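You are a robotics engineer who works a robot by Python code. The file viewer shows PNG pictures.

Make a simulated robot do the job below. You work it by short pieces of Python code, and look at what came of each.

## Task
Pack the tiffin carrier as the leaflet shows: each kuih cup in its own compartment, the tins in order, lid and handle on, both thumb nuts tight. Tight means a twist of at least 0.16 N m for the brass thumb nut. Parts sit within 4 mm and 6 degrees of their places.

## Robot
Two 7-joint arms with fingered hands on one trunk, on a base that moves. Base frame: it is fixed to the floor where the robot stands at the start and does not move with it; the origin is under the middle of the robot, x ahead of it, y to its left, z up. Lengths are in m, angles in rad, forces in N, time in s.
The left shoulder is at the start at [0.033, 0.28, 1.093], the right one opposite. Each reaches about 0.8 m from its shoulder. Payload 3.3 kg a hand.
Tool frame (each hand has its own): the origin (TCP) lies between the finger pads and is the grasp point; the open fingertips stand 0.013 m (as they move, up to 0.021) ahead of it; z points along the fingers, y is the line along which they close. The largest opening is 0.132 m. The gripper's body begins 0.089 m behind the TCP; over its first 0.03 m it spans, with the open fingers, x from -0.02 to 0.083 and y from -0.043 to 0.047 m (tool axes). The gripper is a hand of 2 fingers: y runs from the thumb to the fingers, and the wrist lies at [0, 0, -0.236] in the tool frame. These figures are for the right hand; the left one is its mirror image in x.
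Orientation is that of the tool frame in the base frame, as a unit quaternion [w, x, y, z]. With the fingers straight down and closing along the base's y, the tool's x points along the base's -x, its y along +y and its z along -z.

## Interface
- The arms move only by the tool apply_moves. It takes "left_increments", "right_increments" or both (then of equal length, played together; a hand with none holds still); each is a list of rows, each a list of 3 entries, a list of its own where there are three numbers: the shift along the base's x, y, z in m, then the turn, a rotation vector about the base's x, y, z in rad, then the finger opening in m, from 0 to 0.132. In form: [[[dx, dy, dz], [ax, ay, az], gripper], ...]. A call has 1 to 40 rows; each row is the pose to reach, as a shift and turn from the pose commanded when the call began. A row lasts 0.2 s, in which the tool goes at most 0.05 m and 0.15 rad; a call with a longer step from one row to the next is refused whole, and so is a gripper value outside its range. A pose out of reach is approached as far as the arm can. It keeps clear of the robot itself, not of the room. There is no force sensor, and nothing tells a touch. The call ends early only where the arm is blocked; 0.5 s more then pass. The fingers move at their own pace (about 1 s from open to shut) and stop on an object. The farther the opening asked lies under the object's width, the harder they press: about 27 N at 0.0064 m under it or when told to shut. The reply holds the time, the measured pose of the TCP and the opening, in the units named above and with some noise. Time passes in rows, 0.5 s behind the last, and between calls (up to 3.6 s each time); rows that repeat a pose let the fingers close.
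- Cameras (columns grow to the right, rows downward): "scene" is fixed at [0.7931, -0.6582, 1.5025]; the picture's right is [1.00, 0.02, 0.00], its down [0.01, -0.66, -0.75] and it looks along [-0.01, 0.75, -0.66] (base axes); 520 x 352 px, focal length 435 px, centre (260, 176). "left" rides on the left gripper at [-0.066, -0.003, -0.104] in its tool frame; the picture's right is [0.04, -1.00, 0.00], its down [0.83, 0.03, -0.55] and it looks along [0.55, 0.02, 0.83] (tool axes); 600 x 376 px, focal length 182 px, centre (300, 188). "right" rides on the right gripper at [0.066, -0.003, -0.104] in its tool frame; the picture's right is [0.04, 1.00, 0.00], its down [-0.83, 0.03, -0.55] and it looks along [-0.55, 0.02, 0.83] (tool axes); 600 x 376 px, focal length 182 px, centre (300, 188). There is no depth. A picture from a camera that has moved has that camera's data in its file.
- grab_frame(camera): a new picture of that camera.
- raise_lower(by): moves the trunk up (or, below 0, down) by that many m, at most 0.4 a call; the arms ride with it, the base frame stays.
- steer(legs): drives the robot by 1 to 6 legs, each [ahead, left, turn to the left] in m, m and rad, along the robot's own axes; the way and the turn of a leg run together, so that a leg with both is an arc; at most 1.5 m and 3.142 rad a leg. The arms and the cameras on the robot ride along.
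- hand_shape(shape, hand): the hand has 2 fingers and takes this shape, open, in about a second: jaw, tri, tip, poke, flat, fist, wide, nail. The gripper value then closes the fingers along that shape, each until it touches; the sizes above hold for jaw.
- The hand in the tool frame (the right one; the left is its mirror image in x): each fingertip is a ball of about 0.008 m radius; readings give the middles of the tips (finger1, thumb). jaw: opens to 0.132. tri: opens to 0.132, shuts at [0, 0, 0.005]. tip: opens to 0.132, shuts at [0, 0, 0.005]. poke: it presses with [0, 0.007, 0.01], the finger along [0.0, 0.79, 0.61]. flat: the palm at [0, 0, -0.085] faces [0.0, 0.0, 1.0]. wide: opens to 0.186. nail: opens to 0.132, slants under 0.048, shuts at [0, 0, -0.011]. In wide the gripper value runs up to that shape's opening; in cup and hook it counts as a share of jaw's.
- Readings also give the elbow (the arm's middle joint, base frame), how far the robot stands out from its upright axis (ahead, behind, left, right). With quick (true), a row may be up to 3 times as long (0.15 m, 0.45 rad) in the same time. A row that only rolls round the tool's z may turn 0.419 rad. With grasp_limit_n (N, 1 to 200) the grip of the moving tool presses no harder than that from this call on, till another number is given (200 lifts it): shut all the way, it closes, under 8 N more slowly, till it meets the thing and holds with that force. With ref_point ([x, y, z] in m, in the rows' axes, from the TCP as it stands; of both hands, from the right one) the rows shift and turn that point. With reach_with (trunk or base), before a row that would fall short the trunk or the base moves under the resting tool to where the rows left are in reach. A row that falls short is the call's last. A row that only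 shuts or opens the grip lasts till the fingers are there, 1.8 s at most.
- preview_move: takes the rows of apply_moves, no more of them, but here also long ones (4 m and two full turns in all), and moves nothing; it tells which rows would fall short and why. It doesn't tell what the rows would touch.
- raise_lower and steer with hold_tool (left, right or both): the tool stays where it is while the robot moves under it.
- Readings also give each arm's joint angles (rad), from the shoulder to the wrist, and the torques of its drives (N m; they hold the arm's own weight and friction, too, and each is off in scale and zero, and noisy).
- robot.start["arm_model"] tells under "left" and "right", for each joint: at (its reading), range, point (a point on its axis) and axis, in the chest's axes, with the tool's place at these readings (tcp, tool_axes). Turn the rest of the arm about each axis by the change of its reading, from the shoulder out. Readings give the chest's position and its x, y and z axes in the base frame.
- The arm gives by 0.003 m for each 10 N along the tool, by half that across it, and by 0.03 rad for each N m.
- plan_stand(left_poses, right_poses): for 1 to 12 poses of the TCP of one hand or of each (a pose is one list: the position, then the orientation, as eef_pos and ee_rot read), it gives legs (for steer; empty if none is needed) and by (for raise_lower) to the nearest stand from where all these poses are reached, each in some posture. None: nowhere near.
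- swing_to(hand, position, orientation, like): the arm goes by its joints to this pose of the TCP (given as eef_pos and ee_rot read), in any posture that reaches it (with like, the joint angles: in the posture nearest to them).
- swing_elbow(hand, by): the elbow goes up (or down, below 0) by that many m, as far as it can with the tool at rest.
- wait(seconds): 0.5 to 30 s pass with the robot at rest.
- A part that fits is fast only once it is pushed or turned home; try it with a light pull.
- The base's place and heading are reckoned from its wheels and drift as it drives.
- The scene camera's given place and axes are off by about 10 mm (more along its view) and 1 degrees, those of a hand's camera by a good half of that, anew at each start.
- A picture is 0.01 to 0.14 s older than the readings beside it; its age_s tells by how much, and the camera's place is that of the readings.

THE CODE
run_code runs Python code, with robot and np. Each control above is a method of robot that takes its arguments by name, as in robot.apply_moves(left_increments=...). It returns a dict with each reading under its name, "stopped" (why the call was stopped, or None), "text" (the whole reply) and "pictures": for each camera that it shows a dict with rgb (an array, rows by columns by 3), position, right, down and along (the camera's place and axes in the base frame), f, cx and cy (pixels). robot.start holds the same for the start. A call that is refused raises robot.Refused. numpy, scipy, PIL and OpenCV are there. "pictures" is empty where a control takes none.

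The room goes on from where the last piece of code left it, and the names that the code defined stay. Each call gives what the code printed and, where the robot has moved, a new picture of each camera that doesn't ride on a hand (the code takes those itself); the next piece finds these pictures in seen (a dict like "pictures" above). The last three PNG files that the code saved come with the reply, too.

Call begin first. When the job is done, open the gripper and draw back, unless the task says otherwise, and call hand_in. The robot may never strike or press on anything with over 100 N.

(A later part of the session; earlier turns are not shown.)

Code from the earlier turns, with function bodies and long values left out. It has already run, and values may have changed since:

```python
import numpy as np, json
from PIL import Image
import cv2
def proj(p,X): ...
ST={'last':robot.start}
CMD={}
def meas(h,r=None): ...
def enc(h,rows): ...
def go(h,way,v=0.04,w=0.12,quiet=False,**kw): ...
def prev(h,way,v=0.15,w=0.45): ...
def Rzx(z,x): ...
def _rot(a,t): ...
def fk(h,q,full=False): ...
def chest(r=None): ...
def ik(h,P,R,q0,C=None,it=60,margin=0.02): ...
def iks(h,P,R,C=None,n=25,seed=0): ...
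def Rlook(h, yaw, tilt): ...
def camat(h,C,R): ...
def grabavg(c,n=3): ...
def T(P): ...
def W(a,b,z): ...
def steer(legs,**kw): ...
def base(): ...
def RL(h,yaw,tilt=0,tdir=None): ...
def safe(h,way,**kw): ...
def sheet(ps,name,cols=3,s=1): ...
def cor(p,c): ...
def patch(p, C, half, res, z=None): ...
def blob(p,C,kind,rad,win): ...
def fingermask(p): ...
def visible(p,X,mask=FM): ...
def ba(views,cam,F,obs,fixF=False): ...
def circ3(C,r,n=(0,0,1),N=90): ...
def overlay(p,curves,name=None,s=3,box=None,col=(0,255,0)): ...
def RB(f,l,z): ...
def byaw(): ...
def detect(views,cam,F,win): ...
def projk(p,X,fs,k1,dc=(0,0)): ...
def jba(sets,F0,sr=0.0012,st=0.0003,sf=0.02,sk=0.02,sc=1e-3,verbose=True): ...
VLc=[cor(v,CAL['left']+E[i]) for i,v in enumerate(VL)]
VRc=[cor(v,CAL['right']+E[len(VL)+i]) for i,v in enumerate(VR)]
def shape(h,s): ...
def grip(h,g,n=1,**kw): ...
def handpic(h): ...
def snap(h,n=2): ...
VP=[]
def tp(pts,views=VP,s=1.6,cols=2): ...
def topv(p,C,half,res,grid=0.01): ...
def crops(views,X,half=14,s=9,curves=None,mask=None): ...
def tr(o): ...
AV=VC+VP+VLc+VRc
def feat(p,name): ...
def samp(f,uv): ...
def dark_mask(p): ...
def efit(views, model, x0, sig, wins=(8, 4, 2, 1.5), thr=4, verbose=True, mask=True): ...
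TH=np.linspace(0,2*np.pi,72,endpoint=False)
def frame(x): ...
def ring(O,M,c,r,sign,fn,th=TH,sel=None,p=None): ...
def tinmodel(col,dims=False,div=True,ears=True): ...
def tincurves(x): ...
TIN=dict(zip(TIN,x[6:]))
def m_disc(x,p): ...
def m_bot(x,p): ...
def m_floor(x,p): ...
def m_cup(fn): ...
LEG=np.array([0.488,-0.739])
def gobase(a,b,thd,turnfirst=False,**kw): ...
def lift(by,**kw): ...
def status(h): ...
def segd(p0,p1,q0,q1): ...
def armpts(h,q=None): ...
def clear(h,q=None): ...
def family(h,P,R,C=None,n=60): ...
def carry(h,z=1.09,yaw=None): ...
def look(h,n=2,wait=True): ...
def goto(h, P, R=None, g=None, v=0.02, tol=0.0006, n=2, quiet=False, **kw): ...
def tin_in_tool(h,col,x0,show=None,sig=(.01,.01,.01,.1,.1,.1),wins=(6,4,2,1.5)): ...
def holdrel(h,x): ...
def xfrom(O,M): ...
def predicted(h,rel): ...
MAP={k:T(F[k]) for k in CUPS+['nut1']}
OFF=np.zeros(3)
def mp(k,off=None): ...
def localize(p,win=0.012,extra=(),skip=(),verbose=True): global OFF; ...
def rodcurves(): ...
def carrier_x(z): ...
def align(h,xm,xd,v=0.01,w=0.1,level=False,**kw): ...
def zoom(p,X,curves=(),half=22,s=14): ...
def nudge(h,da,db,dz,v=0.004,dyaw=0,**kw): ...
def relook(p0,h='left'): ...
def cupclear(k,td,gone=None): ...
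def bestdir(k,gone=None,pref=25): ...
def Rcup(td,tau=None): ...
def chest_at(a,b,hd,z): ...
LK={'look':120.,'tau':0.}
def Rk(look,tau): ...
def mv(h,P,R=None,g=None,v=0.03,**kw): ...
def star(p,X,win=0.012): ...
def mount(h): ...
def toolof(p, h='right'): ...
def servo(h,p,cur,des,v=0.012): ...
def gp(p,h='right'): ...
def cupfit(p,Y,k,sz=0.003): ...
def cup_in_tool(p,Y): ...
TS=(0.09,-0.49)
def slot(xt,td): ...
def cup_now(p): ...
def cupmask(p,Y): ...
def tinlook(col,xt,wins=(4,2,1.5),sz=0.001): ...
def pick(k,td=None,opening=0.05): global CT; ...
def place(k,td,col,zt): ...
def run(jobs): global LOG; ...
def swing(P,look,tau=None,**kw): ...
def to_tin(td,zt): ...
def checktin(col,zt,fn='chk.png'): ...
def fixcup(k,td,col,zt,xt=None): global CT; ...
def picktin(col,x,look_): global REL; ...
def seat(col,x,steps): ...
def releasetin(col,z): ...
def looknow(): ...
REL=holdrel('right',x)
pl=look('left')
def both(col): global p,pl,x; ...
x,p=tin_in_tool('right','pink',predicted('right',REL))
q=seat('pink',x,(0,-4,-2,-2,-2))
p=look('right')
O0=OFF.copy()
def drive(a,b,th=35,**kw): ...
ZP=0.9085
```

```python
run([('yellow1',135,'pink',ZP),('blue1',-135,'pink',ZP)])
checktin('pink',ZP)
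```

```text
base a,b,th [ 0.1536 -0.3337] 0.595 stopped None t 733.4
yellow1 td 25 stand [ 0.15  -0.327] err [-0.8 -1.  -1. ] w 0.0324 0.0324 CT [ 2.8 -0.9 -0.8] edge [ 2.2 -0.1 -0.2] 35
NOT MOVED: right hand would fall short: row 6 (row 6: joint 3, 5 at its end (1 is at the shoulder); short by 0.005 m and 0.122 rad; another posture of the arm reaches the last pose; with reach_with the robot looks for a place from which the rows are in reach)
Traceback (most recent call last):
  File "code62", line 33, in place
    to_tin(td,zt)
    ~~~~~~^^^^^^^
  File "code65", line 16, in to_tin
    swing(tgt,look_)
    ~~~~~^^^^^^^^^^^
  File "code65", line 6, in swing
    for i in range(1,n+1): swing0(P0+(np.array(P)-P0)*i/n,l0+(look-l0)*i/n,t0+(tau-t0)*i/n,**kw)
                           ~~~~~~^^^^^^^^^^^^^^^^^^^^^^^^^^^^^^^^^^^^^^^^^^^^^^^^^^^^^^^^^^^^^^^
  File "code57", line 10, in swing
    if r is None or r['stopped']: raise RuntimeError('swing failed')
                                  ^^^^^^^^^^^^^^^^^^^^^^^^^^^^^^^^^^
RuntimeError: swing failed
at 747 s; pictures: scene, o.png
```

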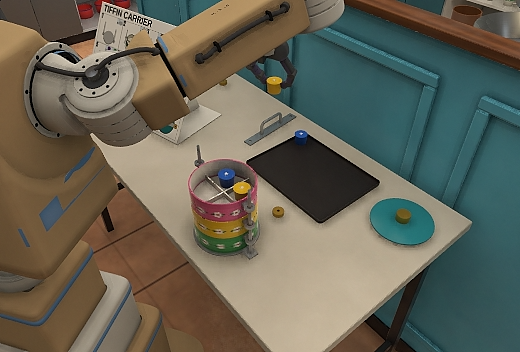

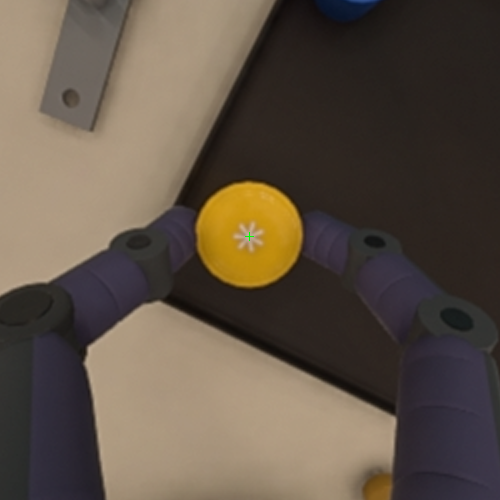

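```python
def to_tin(td,zt):
    look_={45:225,-45:135,-135:45,135:-45}[td]
    a0,b0,_=base();tgt=slot(carrier_x(zt),td)+W(a0,b0,0)-mp([*TS,0]);tgt[2]=1.005
    if CMD['right'][0][2]<0.99:
        P=CMD['right'][0].copy();P[2]=0.93;mv('right',P,v=0.03)
        mid=(CMD['right'][0]+tgt)/2;mid[2]=1.0
        if np.linalg.norm(T(mid)[:2]-[0.535,-0.462])<0.2: mid=CMD['right'][0].copy();mid[2]=1.0
        mv('right',mid,v=0.035)
    mv('right',tgt+0.03*(RB(1,0,0)-RB(0,0,0))*(td in(135,-135))*0,v=0.035)
    swing(tgt,look_)
    drive(*TS,35)
LOG=[]
try:
    place('yellow1',135,'pink',ZP);pick('blue1');place('blue1',-135,'pink',ZP);checktin('pink',ZP)
finally:
    if LOG: sheet(LOG,'o.png',min(4,len(LOG)))
```

```text
base a,b,th [ 0.0885 -0.4916] 0.587 stopped None t 760.9
yellow1 placed td 135 held err [ 0.5 -0.1 -0.6] final mm [ 0.1 -0.1  0. ] edge [ 0.4 -0.3 -2.9] tin [ 0.5341 -0.4794  0.9086  1.5393] 110 t 770.9
base a,b,th [ 0.2208 -0.3266] 0.583 stopped None t 783.8
blue1 td 25 stand [ 0.215 -0.318] err [ 0.5 -0.3  1.7] w 0.0319 0.032 CT [ 2.6 -1.2 -1.3] edge [0.8 0.5 1.5] 33
base a,b,th [ 0.0856 -0.5   ] 0.582 stopped None t 809.1
  redo [ 0.9 -0.5  1.3]
blue1 placed td -135 held err [ 0.3  0.2 -0.7] final mm [-0.4  0.4  0. ] edge [-0.1  0.5 -3.2] tin [ 0.5329 -0.4835  0.9078  1.5437] 98 t 821.7
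45 [0.9 0.2 0. ] 53.8 [ 55  80 136]
-45 [ 0.1 -0.2  0. ] 47.7 [201 150  52]
-135 [-0.4  0.3  0. ] 50.0 [ 32  64 124]
135 [0.3 0.5 0. ] 52.2 [208 153  22]
[ 0.5329 -0.4835  0.9078  1.5418  0.     -0.    ]
at 822 s; pictures: scene, chk.png, o.png
```

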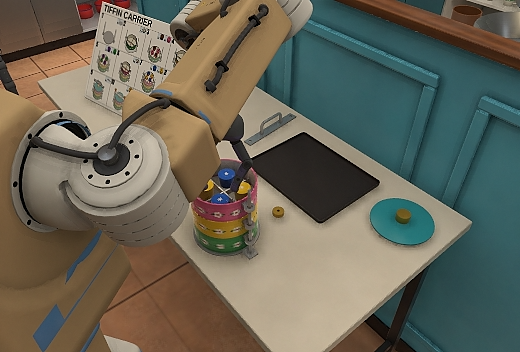

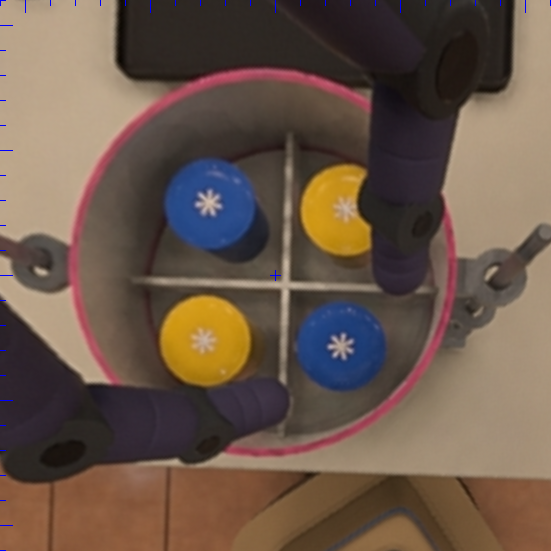

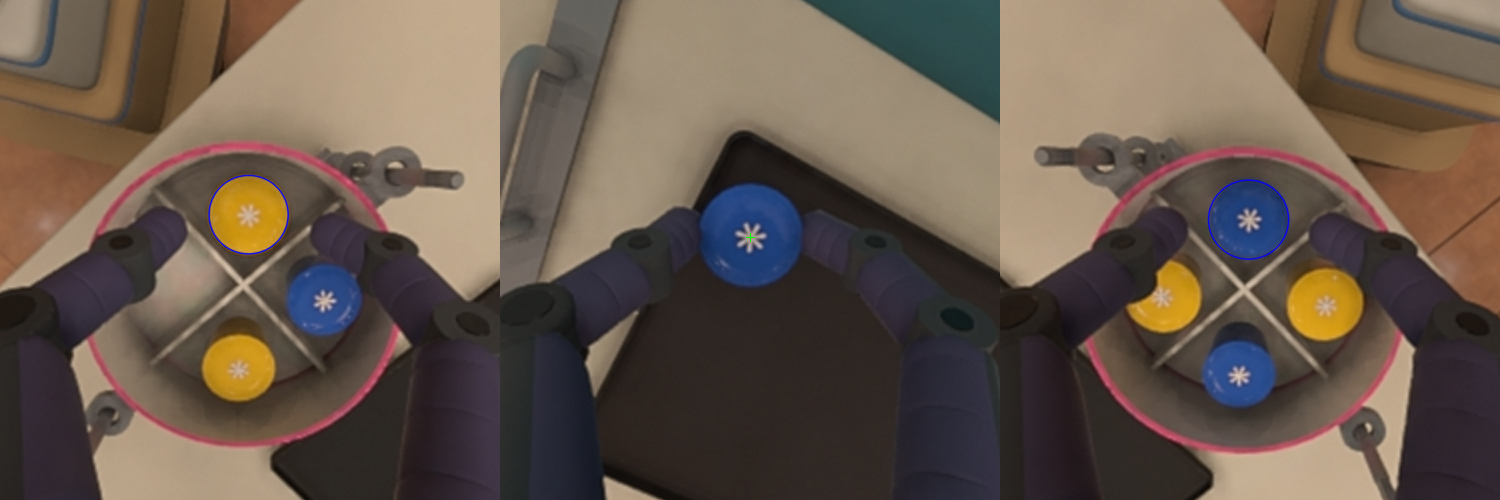

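```python
def lidmodel(dims=None):
    def m(x,p):
        O,M=frame(x);D=dict(zip(LID,x[6:])) if dims else LID;th=TH[::2]
        return [ring(O,M,(0,0,0),D['r'],1,'fteal',sel=lambda c:c<0.0,p=p),ring(O,M,(0,0,D['zb']),D['r'],1,'fteal',sel=lambda c:c>0.2,p=p),
                ring(O,M,(0,0,D['kz']),D['kr'],1,'fyellow',th,sel=lambda c:c<0.0,p=p),ring(O,M,(0,0,D['kb']),D['kr'],1,'fyellow',th,sel=lambda c:c>0.2,p=p)]
    return m
LID=dict(r=0.071,zb=-0.003,kz=0.018,kr=0.014,kb=0.0)
k0=tr([(VRc[0],237,217),(VRc[2],150,131),(VRc[6],184,82),(VLc[3],544,38)])
x,i=efit(AV,lidmodel(True),[*T(k0)[:2],T(k0)[2]-0.018,0,0,0]+list(LID.values()),[.005,.005,.005,1e-5,1e-5,1e-5]+[.003]*5,wins=(4,3,2,1.5));print(x)
LID=dict(zip(LID,x[6:]));MAP['lid']=x[:3].copy()
def lidcurves(x):
    O,M=frame(x);n=M[:,2];return [circ3(O,LID['r'],n),circ3(O+LID['kz']*n,LID['kr'],n),circ3(O+LID['kb']*n,LID['kr'],n)]
S=grabavg('scene',4)
sheet([zoom(VRc[2],W(*x[:3]),lidcurves(x),50,6),zoom(VLc[7],W(*x[:3]),(),60,5),overlay(S,[],s=7.5,box=(363,180,443,260))],'o.png',3)
```

```text
[ 0.8596 -0.7003  0.7791] 2.8
fit n 1564 inl 1458 med px 0.16 
[ 0.8574 -0.6964  0.766   0.     -0.      0.      0.071  -0.001   0.0218
  0.0152  0.0053]
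at 822 s; pictures: o.png
```

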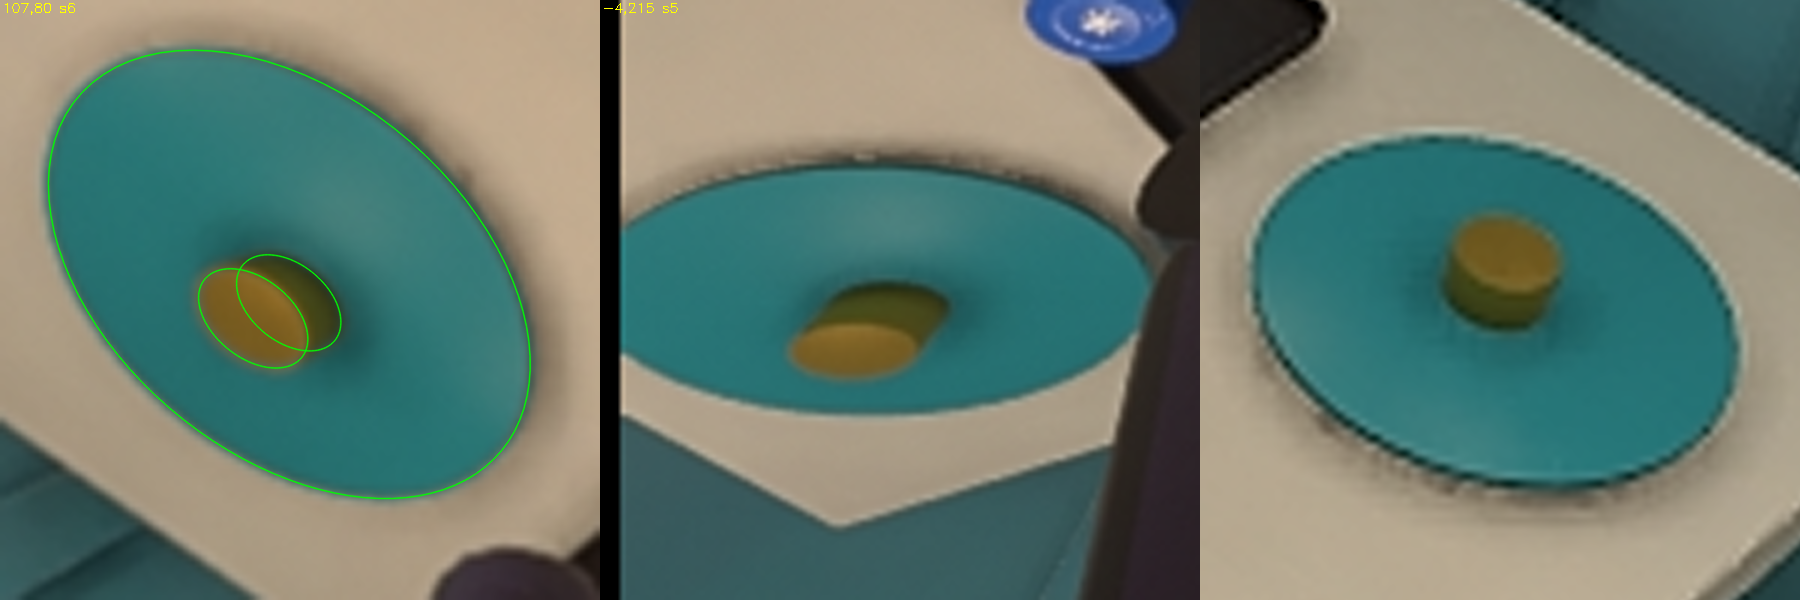

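```python
OFF[2]=1.5425-1.5702
P=CMD['right'][0].copy();P[2]=1.01;mv('right',P,v=0.025)
grip('right',0.05,quiet=True)
swing(RB(0.42,-0.26,1.01),190)
drive(0.21,-0.475,30);print(LK)
swing(CMD['right'][0],185)
t=mp('lid');mv('right',(t+CMD['right'][0])/2*[1,1,0]+[0,0,0.98],v=0.04);mv('right',t+[0,0,0.12],v=0.04);status('right')
p=look('right');xl,i=efit([p],lidmodel(),[*T(t),0,0,0],[.02,.02,.003,1e-5,1e-5,1e-5],wins=(10,5,2,1.5));print(xl,T(t))
overlay(p,lidcurves(xl),'o.png',s=2);
```

```text
base a,b,th [ 0.2133 -0.4866] 0.49 stopped None t 831.7
{'look': np.float64(184.94809647042456), 'tau': 22.0}
right tcp [ 0.8503 -0.7272  0.885 ] elbow [ 0.6128 -0.8803  1.2382] q [1.81, 1.143, -2.117, 1.63, -0.976, -0.225, -2.281] w 0.0509
fit n 84 inl 84 med px 0.07 
[ 0.8492 -0.7298  0.7687 -0.      0.     -0.    ] [ 0.8491 -0.7264  0.766 ]
at 836 s; pictures: scene, o.png
```

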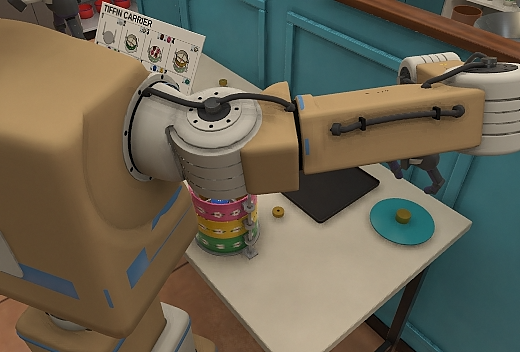

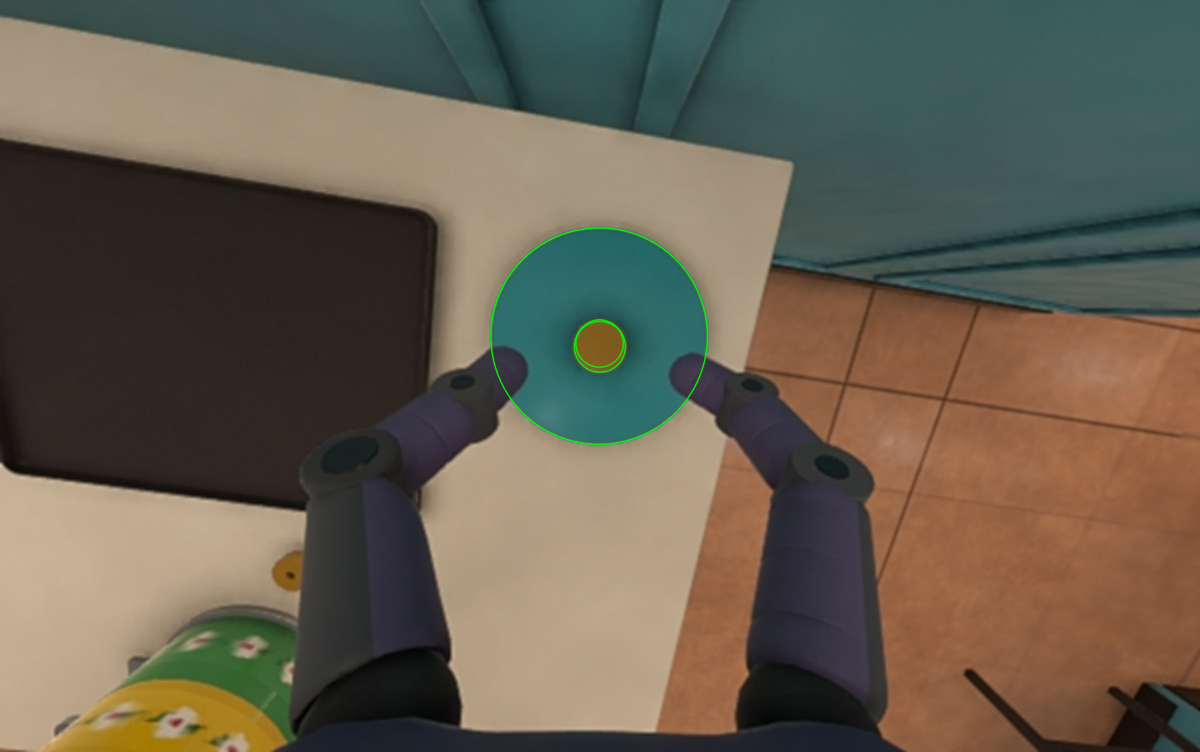

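```python
def lidlook(xl,sz=0.002,st=1e-5,wins=(5,3,1.5)):
    p=look('right');xl,i=efit([p],lidmodel(),xl,[.01,.01,sz,1e-5,st,st],wins=wins,verbose=False);return p,xl,i
xl[2]=0.7665
for dz in(0.03,0.008,-0.0065):
    servo('right',p,gp(p),W(xl[0],xl[1],xl[2]+LID['kz']+dz),v=0.02 if dz>0.02 else 0.006)
    p,xl,i=lidlook(xl);print(xl,i['inl'],'gp-knobtop',T(gp(p)-W(xl[0],xl[1],xl[2]+LID['kz']))*1000);assert i['inl']>50
d=W(xl[0],xl[1],xl[2]+LID['kz']-0.0065)-gp(p)
if np.linalg.norm(d)>0.0008: mv('right',CMD['right'][0]+d,v=0.003)
a=overlay(p,lidcurves(xl),s=2.5,box=(150,50,450,330))
grip('right',0.015,n=2,grasp_limit_n=12)
nudge('right',0,0,30,v=0.005)
p,xl,i=lidlook(xl+[0,0,0.03,0,0,0],0.003,0.05);print(xl,i['inl'],i['med'],'gp-knobtop',T(gp(p)-W(xl[0],xl[1],xl[2]+LID['kz']))*1000,ST['last']['right_gripper_width'])
sheet([a,overlay(p,lidcurves(xl),s=2.5,box=(150,50,450,330))],'o.png',2)
def holdrel2(p,x):
    P,R=toolof(p);O,M=frame(x);return R.inv().apply(O-P),R.inv().as_matrix()@M
def pred2(p,rel):
    P,R=toolof(p);return xfrom(P+R.apply(rel[0]),R.as_matrix()@rel[1])
REL=holdrel2(p,xl)
```

```text
[ 0.8505 -0.7303  0.7667  0.      0.     -0.    ] 82 gp-knobtop [-0.9271  0.2365 29.2877]
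[ 0.8507 -0.7308  0.7683  0.      0.     -0.    ] 79 gp-knobtop [0.7463 1.3421 7.9276]
[ 0.8511 -0.7316  0.7684 -0.      0.     -0.    ] 81 gp-knobtop [-0.5138 -0.3175 -6.5987]
right at [1.1192 0.0002 0.7877] err mm [ 0.7  1.  -0.2] rot err [-0.001  0.002 -0.001] w 0.0291 t 842.0
[ 0.8505 -0.7321  0.7972 -0.      0.0057 -0.0031] 81 0.05667651210882627 gp-knobtop [-0.1751  1.2538 -7.0658] 0.0291
at 844 s; pictures: scene, o.png
```

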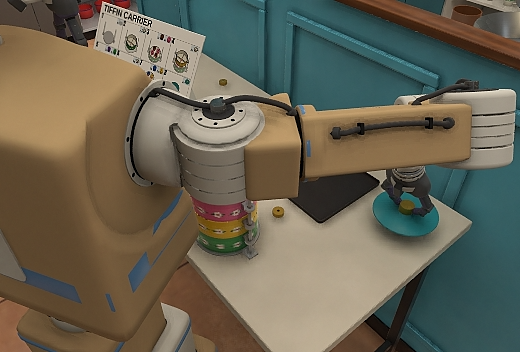

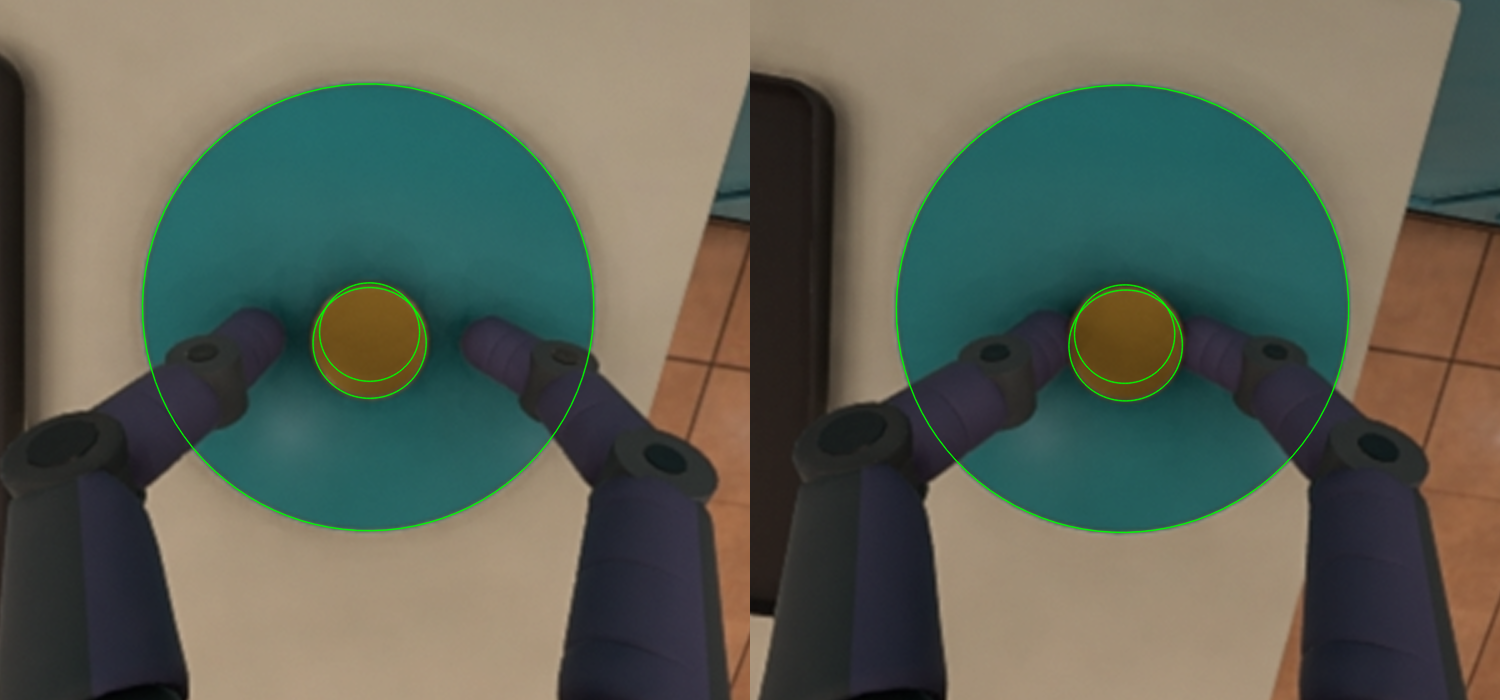

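```python
P=CMD['right'][0].copy();P[2]=0.90;mv('right',P,v=0.02)
mv('right',mp([0.76,-0.58,1.005]),v=0.025)
mv('right',RB(0.40,-0.19,1.01),v=0.025)
drive(0.12,-0.43,20)
c=carrier_x(0);swing(W(c[0],c[1],1.005),225,v=0.02,w=0.1)
r=safe('left',[(mp([0.50,-0.25,0.97]),RL('left',-85,12,-50),None)],w=0.15);status('left');status('right')
pl=look('left');xt,i=efit([pl],tinmodel('pink',div=False),carrier_x(ZP),[.01,.01,.002,.02,1e-5,1e-5],wins=(6,4,2,1.5));print(xt,c)
p=look('right');xl,i=efit([p],lidmodel(),pred2(p,REL),[.005,.005,.003,1e-5,.05,.05],wins=(4,2,1.5));print(xl)
a=overlay(p,lidcurves(xl)+rodcurves(),s=2.5,box=(100,30,500,376));b=overlay(pl,tincurves(xt)+lidcurves(xl),s=3.46,box=(180,100,440,350))
Image.fromarray(np.hstack([a[:860],b[:860]])).save('o.png')
```

```text
base a,b,th [ 0.1137 -0.442 ] 0.318 stopped None t 851.7
left at [0.5561 0.1236 0.9695] err mm [-2.2 -0.6 -0.5] rot err [ 0.004  0.    -0.   ] w 0.1318 t 856.3
left tcp [ 0.502  -0.2693  0.9695] elbow [ 0.3073 -0.0922  1.3409] q [2.091, 0.056, -2.129, 1.616, -0.81, 0.386, -0.164] w 0.1318
right tcp [ 0.5339 -0.4835  1.0044] elbow [ 0.4779 -0.7546  1.3591] q [2.208, 0.538, -2.009, 2.278, -1.026, -0.035, -1.897] w 0.0291
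fit n 75 inl 49 med px 0.30 
[ 0.5346 -0.4822  0.9103  1.5207 -0.     -0.    ] [ 0.5329 -0.4835  0.      1.5425  0.      0.    ]
fit n 77 inl 75 med px 0.08 
[ 0.5366 -0.4825  0.9847  0.698   0.0098  0.0044]
at 857 s; pictures: scene, o.png
```

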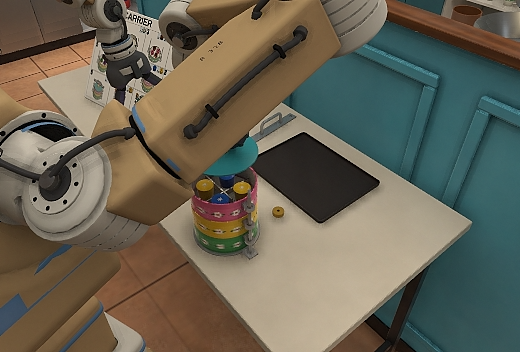

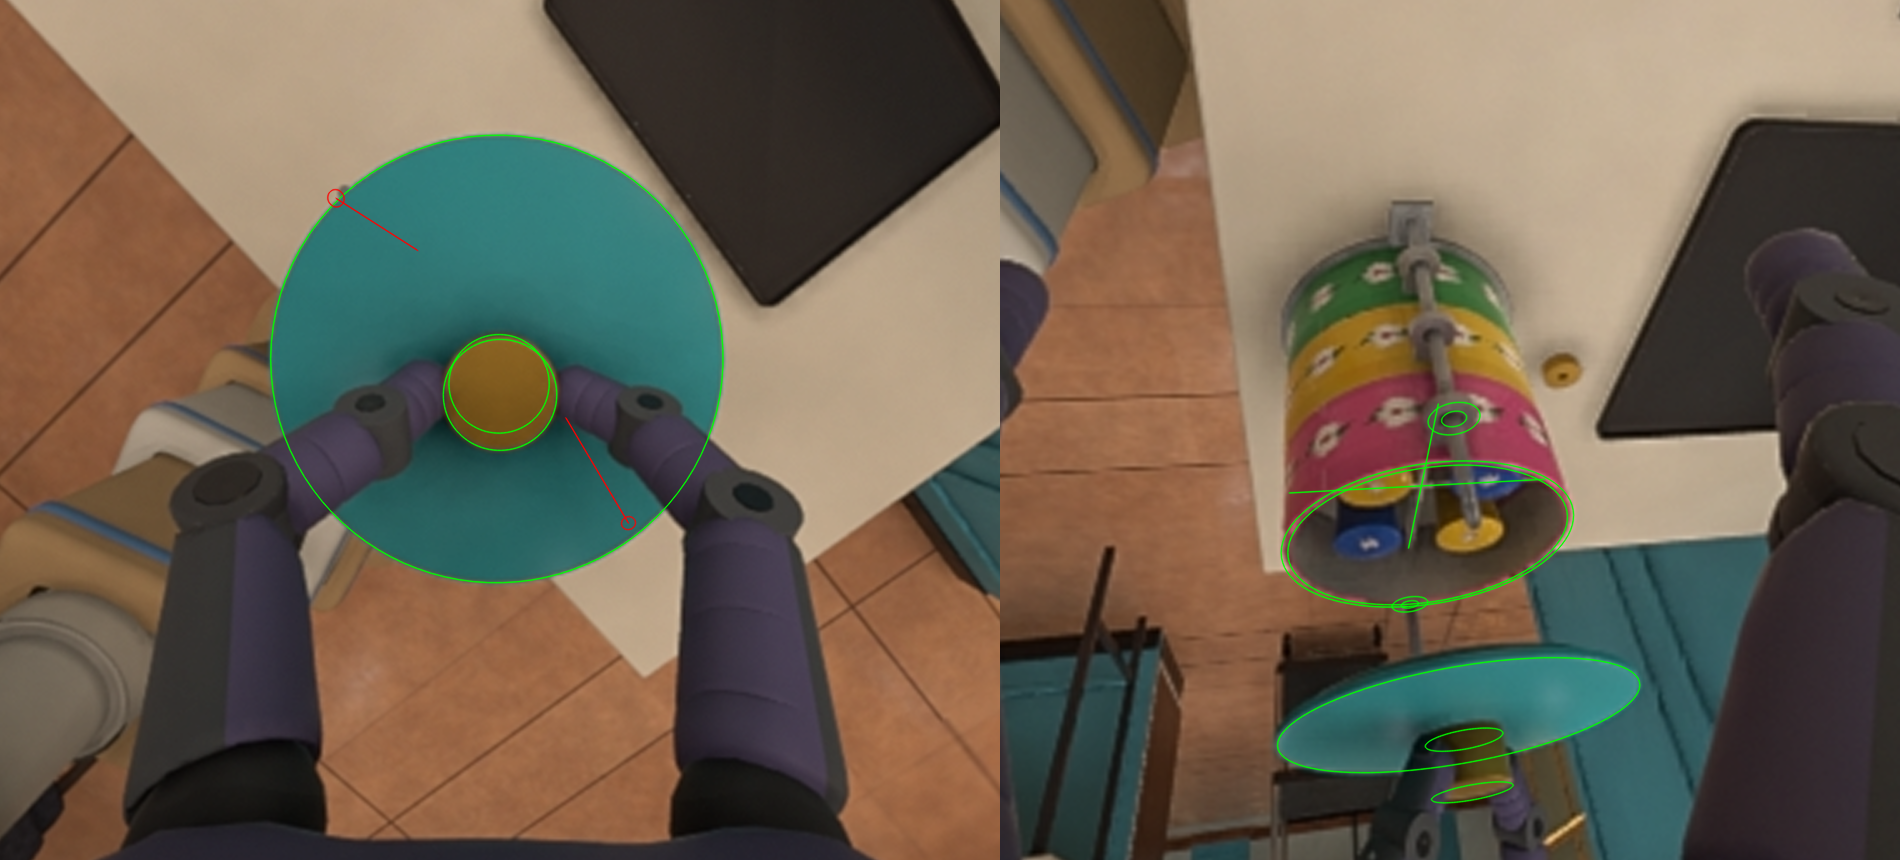

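```python
Pc=CMD['right'][0].copy();sh_=W(-0.05,-0.05,0)*0+W(0.0,-0.115,0)
res=[]
mv('right',Pc+W(0.10,-0.09,0),v=0.02)
for j in range(3):
    p=look('right');xl,i=efit([p],lidmodel(),pred2(p,REL),[.005,.005,.003,1e-5,.05,.05],wins=(3,1.5),verbose=False)
    m=dark_mask(p).astype(np.uint8);cv2.fillConvexPoly(m,np.round(proj(p,circ3(W(*xl[:3]),0.075))).astype(np.int32),1);p['_dm']=m>0
    xt,i=efit([p],tinmodel('pink',div=False),[*xt[:2],ZP,1.5425,0,0],[.01,.01,.0005,.02,1e-5,1e-5],wins=(6,4,2,1.5));print(xt,xl)
    res.append(T(CMD['right'][0])[:2]+xt[:2]-xl[:2])
    if j==0: overlay(p,tincurves(xt)+lidcurves(xl),'o.png',s=2)
    break
print(res,T(Pc))
```

```text
fit n 48 inl 46 med px 0.13 
[ 0.5353 -0.4827  0.9079  1.5466 -0.     -0.    ] [ 0.6359 -0.5718  0.9842  0.699   0.011   0.0008]
[array([ 0.5323, -0.4844])] [ 0.5329 -0.4835  1.005 ]
at 860 s; pictures: scene, o.png
```

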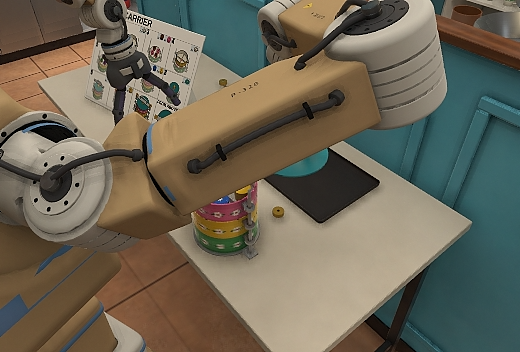

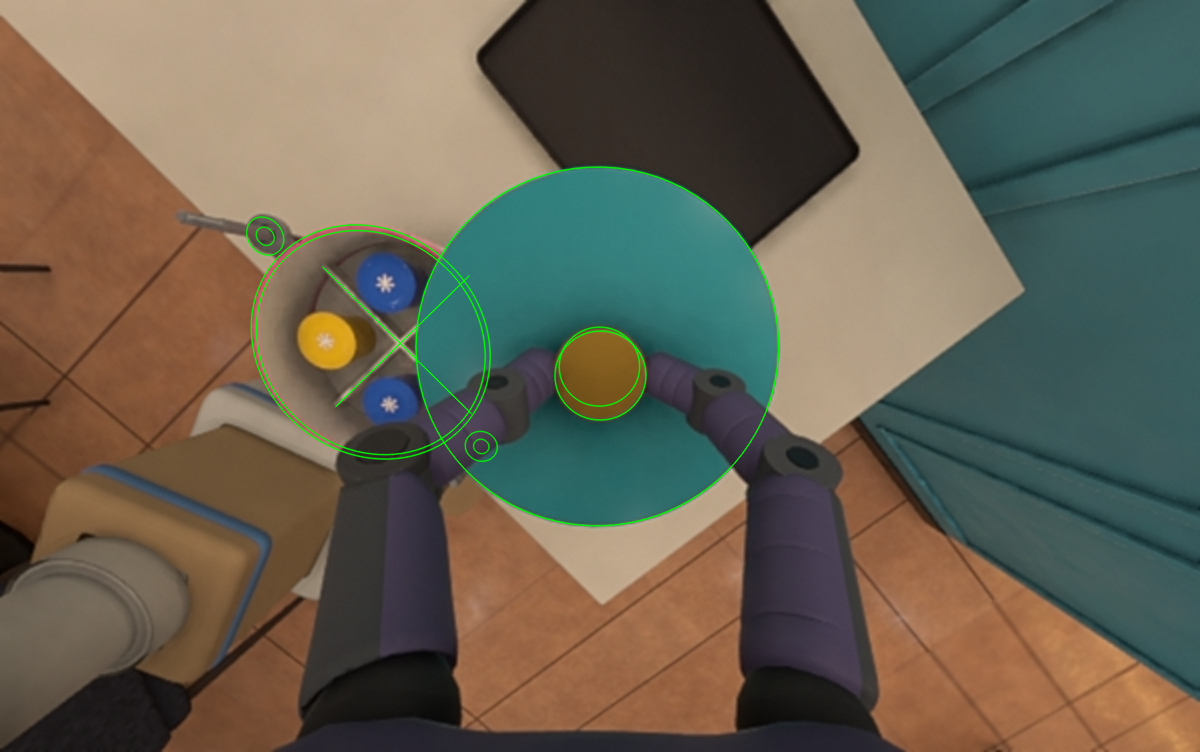

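```python
mv('right',W(0.5323,-0.4844,1.005),v=0.02);mv('right',W(0.5323,-0.4844,0.9415),v=0.008)
def earmodel(x,p):
    O,M=frame(x);out=[]
    for sg in(1,-1):
        th=np.linspace(-1.75,1.75,24)+(0 if sg>0 else np.pi)
        out.append(ring(O,M,(sg*TIN['ear'],0,TIN['ez']),TIN['er']+0.0002,1,'grey',th,sel=lambda c:c<0.05,p=p))
    return out
def lidcheck(xt):
    global p,pl,xl
    p=look('right');xl,i=efit([p],lidmodel(),pred2(p,REL),[.005,.005,.003,1e-5,.05,.05],wins=(3,1.5),verbose=False)
    xe,i=efit([p],earmodel,xt,[.005,.005,.0005,.02,1e-5,1e-5],wins=(4,2,1.5));print('lid',xl,'ears',xe,'lid-tin mm',np.round((xl-xe)[:3]*1000,1))
    pl=snap('left')
    def mside(x,p):
        O,M=frame(x);return [ring(O,M,(0,0,0),0.070,1,'fpink',sel=lambda c:c<0.0,p=p),ring(O,M,(0,0,0),0.067,-1,'fpink',p=p,sel=lambda c:c>0.3)]
    xll,i=efit([pl],lidmodel(),xl,[.005,.005,.003,1e-5,.02,.02],wins=(4,2,1.5),verbose=False);print('left cam lid',xll)
    a=overlay(p,lidcurves(xl)+tincurves(xe)[-4:],s=2.6,box=(160,50,440,330));b=zoom(pl,W(xt[0],xt[1],0.915),(),52,7)
    Image.fromarray(np.hstack([a[:728],b])).save('o.png');return xe
xe=lidcheck(xt)
```

```text
fit n 37 inl 23 med px 0.35 
lid [ 0.5317 -0.4814  0.9223  0.703  -0.0086 -0.008 ] ears [ 0.5331 -0.4835  0.9067  1.5368 -0.     -0.    ] lid-tin mm [-1.4  2.1 15.7]
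left cam lid [ 0.5338 -0.4799  0.921   0.703  -0.0317 -0.0036]
at 865 s; pictures: scene, o.png
```

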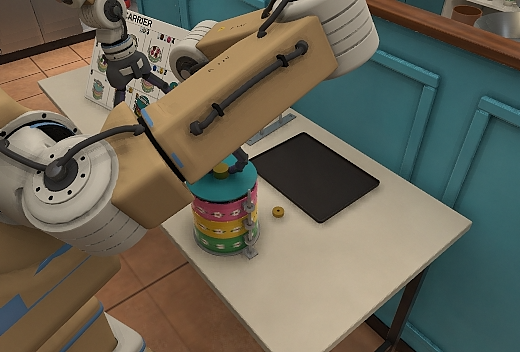

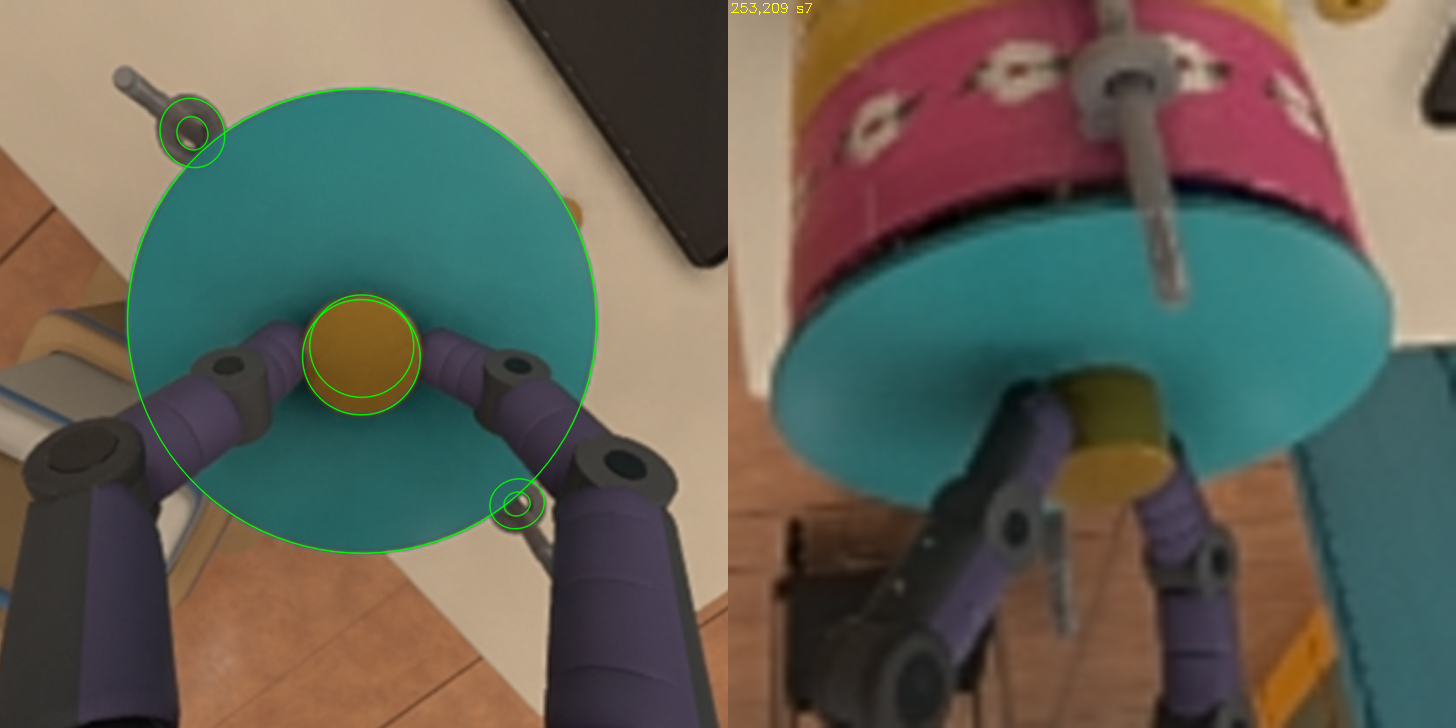

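```python
nudge('right',1.1,-2.2,-4,v=0.003)
xe=lidcheck(xt)
```

```text
fit n 41 inl 25 med px 0.34 
lid [ 0.5347 -0.4835  0.9153  0.7019 -0.0064 -0.0067] ears [ 0.5343 -0.4831  0.9044  1.5324 -0.     -0.    ] lid-tin mm [ 0.5 -0.4 10.9]
left cam lid [ 0.5353 -0.4824  0.916   0.7019 -0.0349 -0.0081]
at 866 s; pictures: scene, o.png
```

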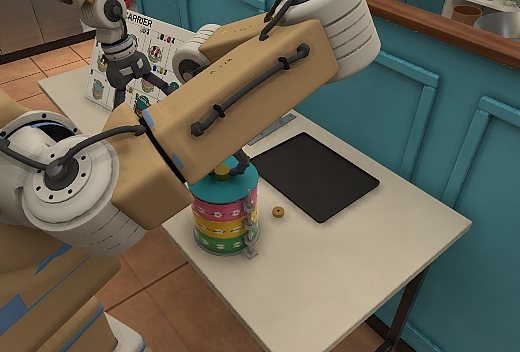

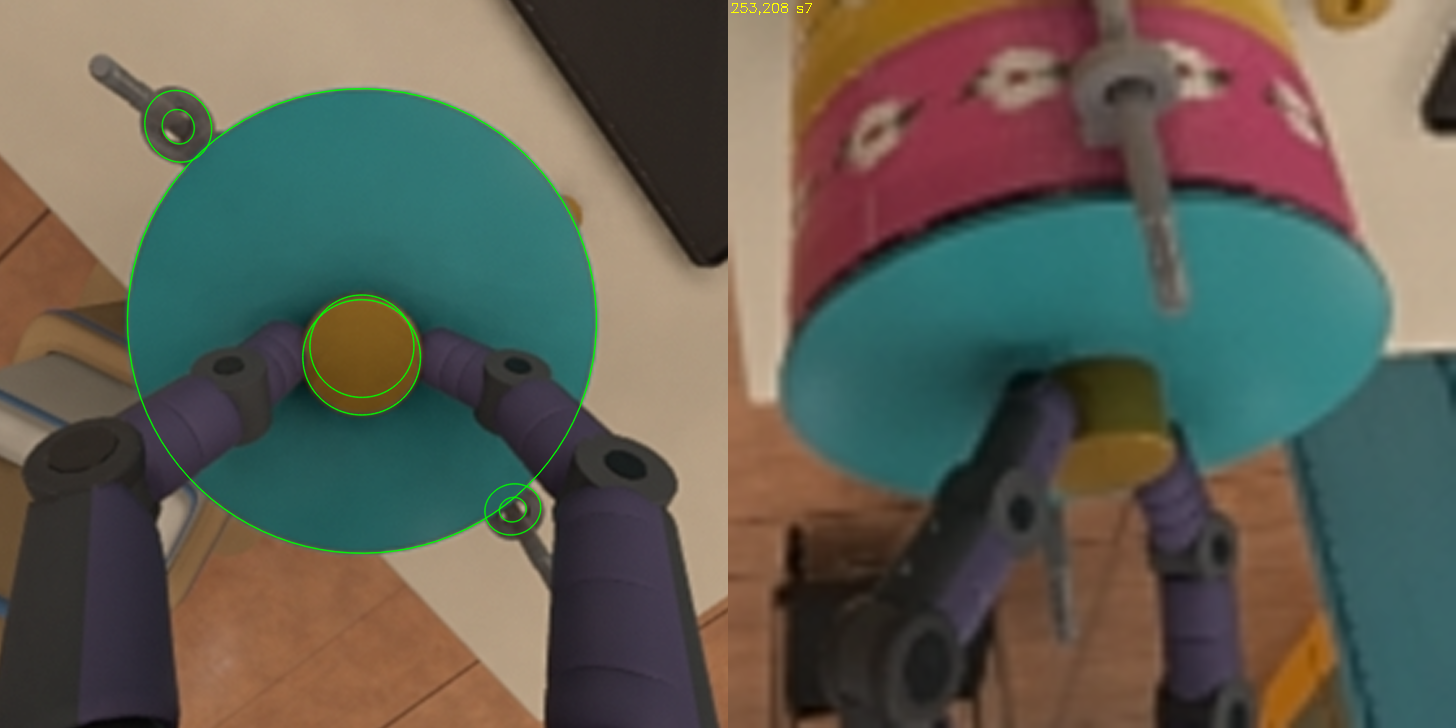

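```python
PL0=pl;xs=np.array([0.5353,-0.4824,0.916,0,0,0])
nudge('right',-0.4,0.3,0)
for d in(-2,-2,-2,-2,-1.5):
    nudge('right',0,0,d,v=0.002);q=relook(PL0)
    xs,i=efit([q],lidmodel(),[0.5350,-0.4822,xs[2]-0.001,0,-0.03,0],[.002,.0003,.005,1e-5,.02,.02],wins=(3,2,1.5),verbose=False)
    print(d,xs,'cmd z %.4f'%CMD['right'][0][2],'meas',meas('right')[0][2],ST['last']['right_joint torques'][:6])
xe=lidcheck(xt)
```

```text
-2 [ 0.5348 -0.4823  0.915  -0.     -0.0226 -0.0017] cmd z 0.9355 meas 0.9364 [10.83, -0.09, 4.39, -0.92, 0.38, -0.46]
-2 [ 0.535  -0.4839  0.9127  0.     -0.0197  0.0017] cmd z 0.9335 meas 0.9343 [11.07, -0.19, 4.55, -1.06, 0.41, -0.42]
-2 [ 0.535  -0.4831  0.9107  0.     -0.0108  0.0017] cmd z 0.9315 meas 0.9321 [11.05, -0.18, 4.08, -0.45, 0.31, -0.36]
-2 [ 0.535  -0.4834  0.9105 -0.     -0.0116  0.0018] cmd z 0.9295 meas 0.9317 [9.72, -0.41, 3.01, -0.35, 0.2, -0.11]
-1.5 [ 0.535  -0.4832  0.9105 -0.     -0.0105  0.0021] cmd z 0.9280 meas 0.9318 [8.75, -0.57, 2.51, -0.63, 0.14, 0.1]
fit n 33 inl 22 med px 0.21 
lid [ 0.535  -0.4833  0.9119  0.7046  0.0021  0.0006] ears [ 0.535  -0.4828  0.9075  1.5426 -0.     -0.    ] lid-tin mm [ 0.  -0.5  4.3]
left cam lid [ 0.535  -0.4835  0.9104  0.7046 -0.0117  0.002 ]
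at 870 s; pictures: scene, o.png
```

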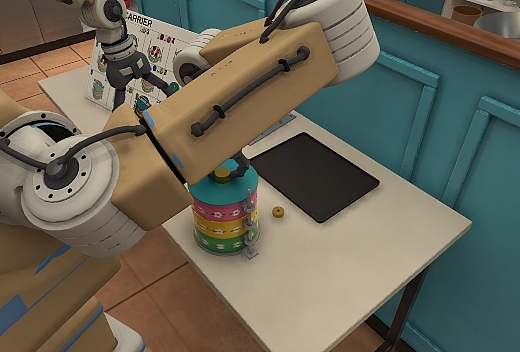

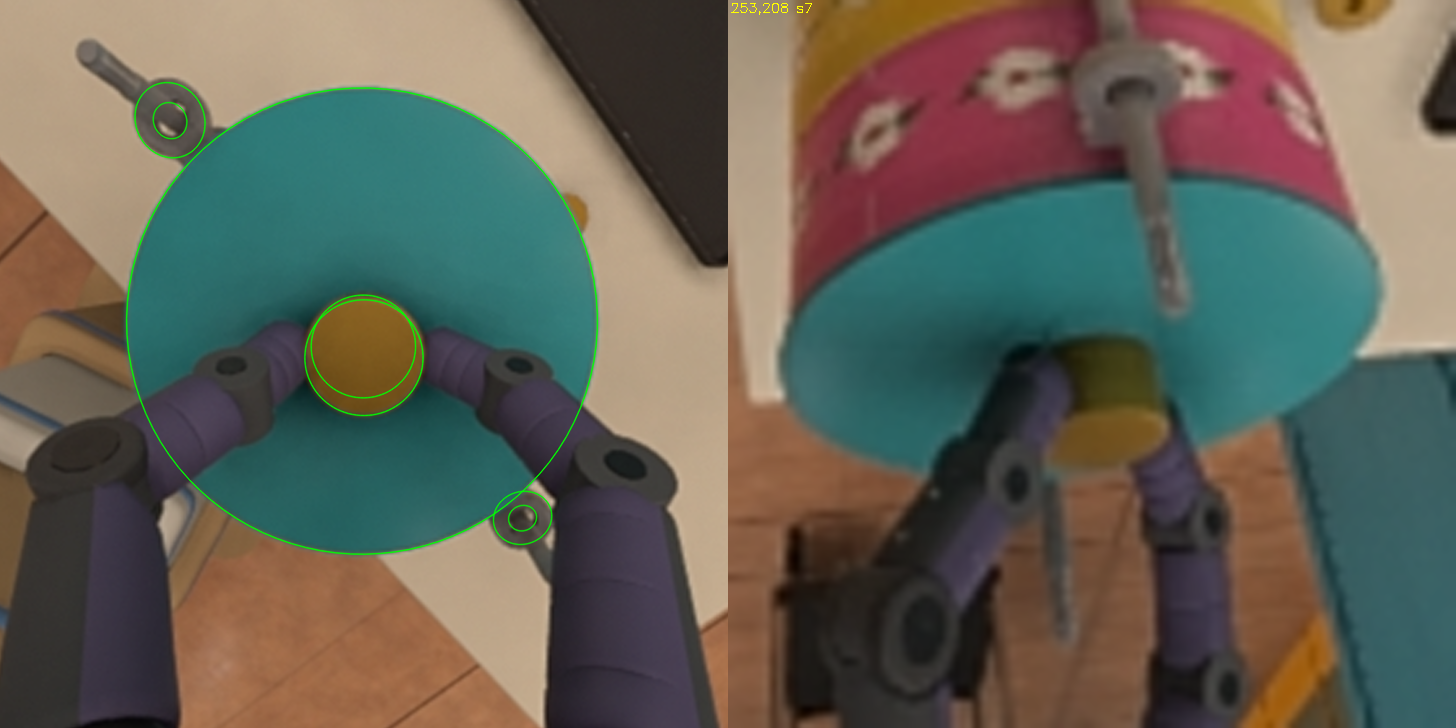

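```python
nudge('right',0,0,3,v=0.002);grip('right',0.045,n=2,quiet=True);nudge('right',0,0,40,v=0.01)
q=relook(PL0);xs,i=efit([q],lidmodel(),xs,[.002,.002,.005,1e-5,.02,.02],wins=(3,2,1.5));print(xs)
p=look('right');xl,i=efit([p],lidmodel(),[*xs[:4],0,0],[.005,.005,.003,1e-5,.05,.05],wins=(3,1.5));xe,i=efit([p],earmodel,xt,[.005,.005,.0005,.02,1e-5,1e-5],wins=(4,2,1.5));print(xl,xe)
OFF[:2]+=xl[:2]-carrier_x(0)[:2]
mv('right',CMD['right'][0]*[1,1,0]+[0,0,1.03]);carry('left')
hs=[VLc[2],VLc[4],VP[3],VRc[1],VLc[5],VRc[4]]
sheet([zoom(v,W(0.865,-0.227,0.77),(),75,4) for v in hs],'o.png',3)
```

```text
fit n 100 inl 83 med px 0.18 
[ 0.5347 -0.4842  0.9104 -0.     -0.0147  0.002 ]
fit n 84 inl 81 med px 0.12 
fit n 42 inl 23 med px 0.46 
[ 0.5345 -0.4847  0.9116 -0.      0.0051 -0.0006] [ 0.5345 -0.4839  0.9046  1.5342 -0.     -0.    ]
left at [0.383  0.1435 1.0904] err mm [-0.1  1.2  0.4] rot err [0.002 0.001 0.002] w 0.1318 t 876.7
at 877 s; pictures: scene, o.png
```

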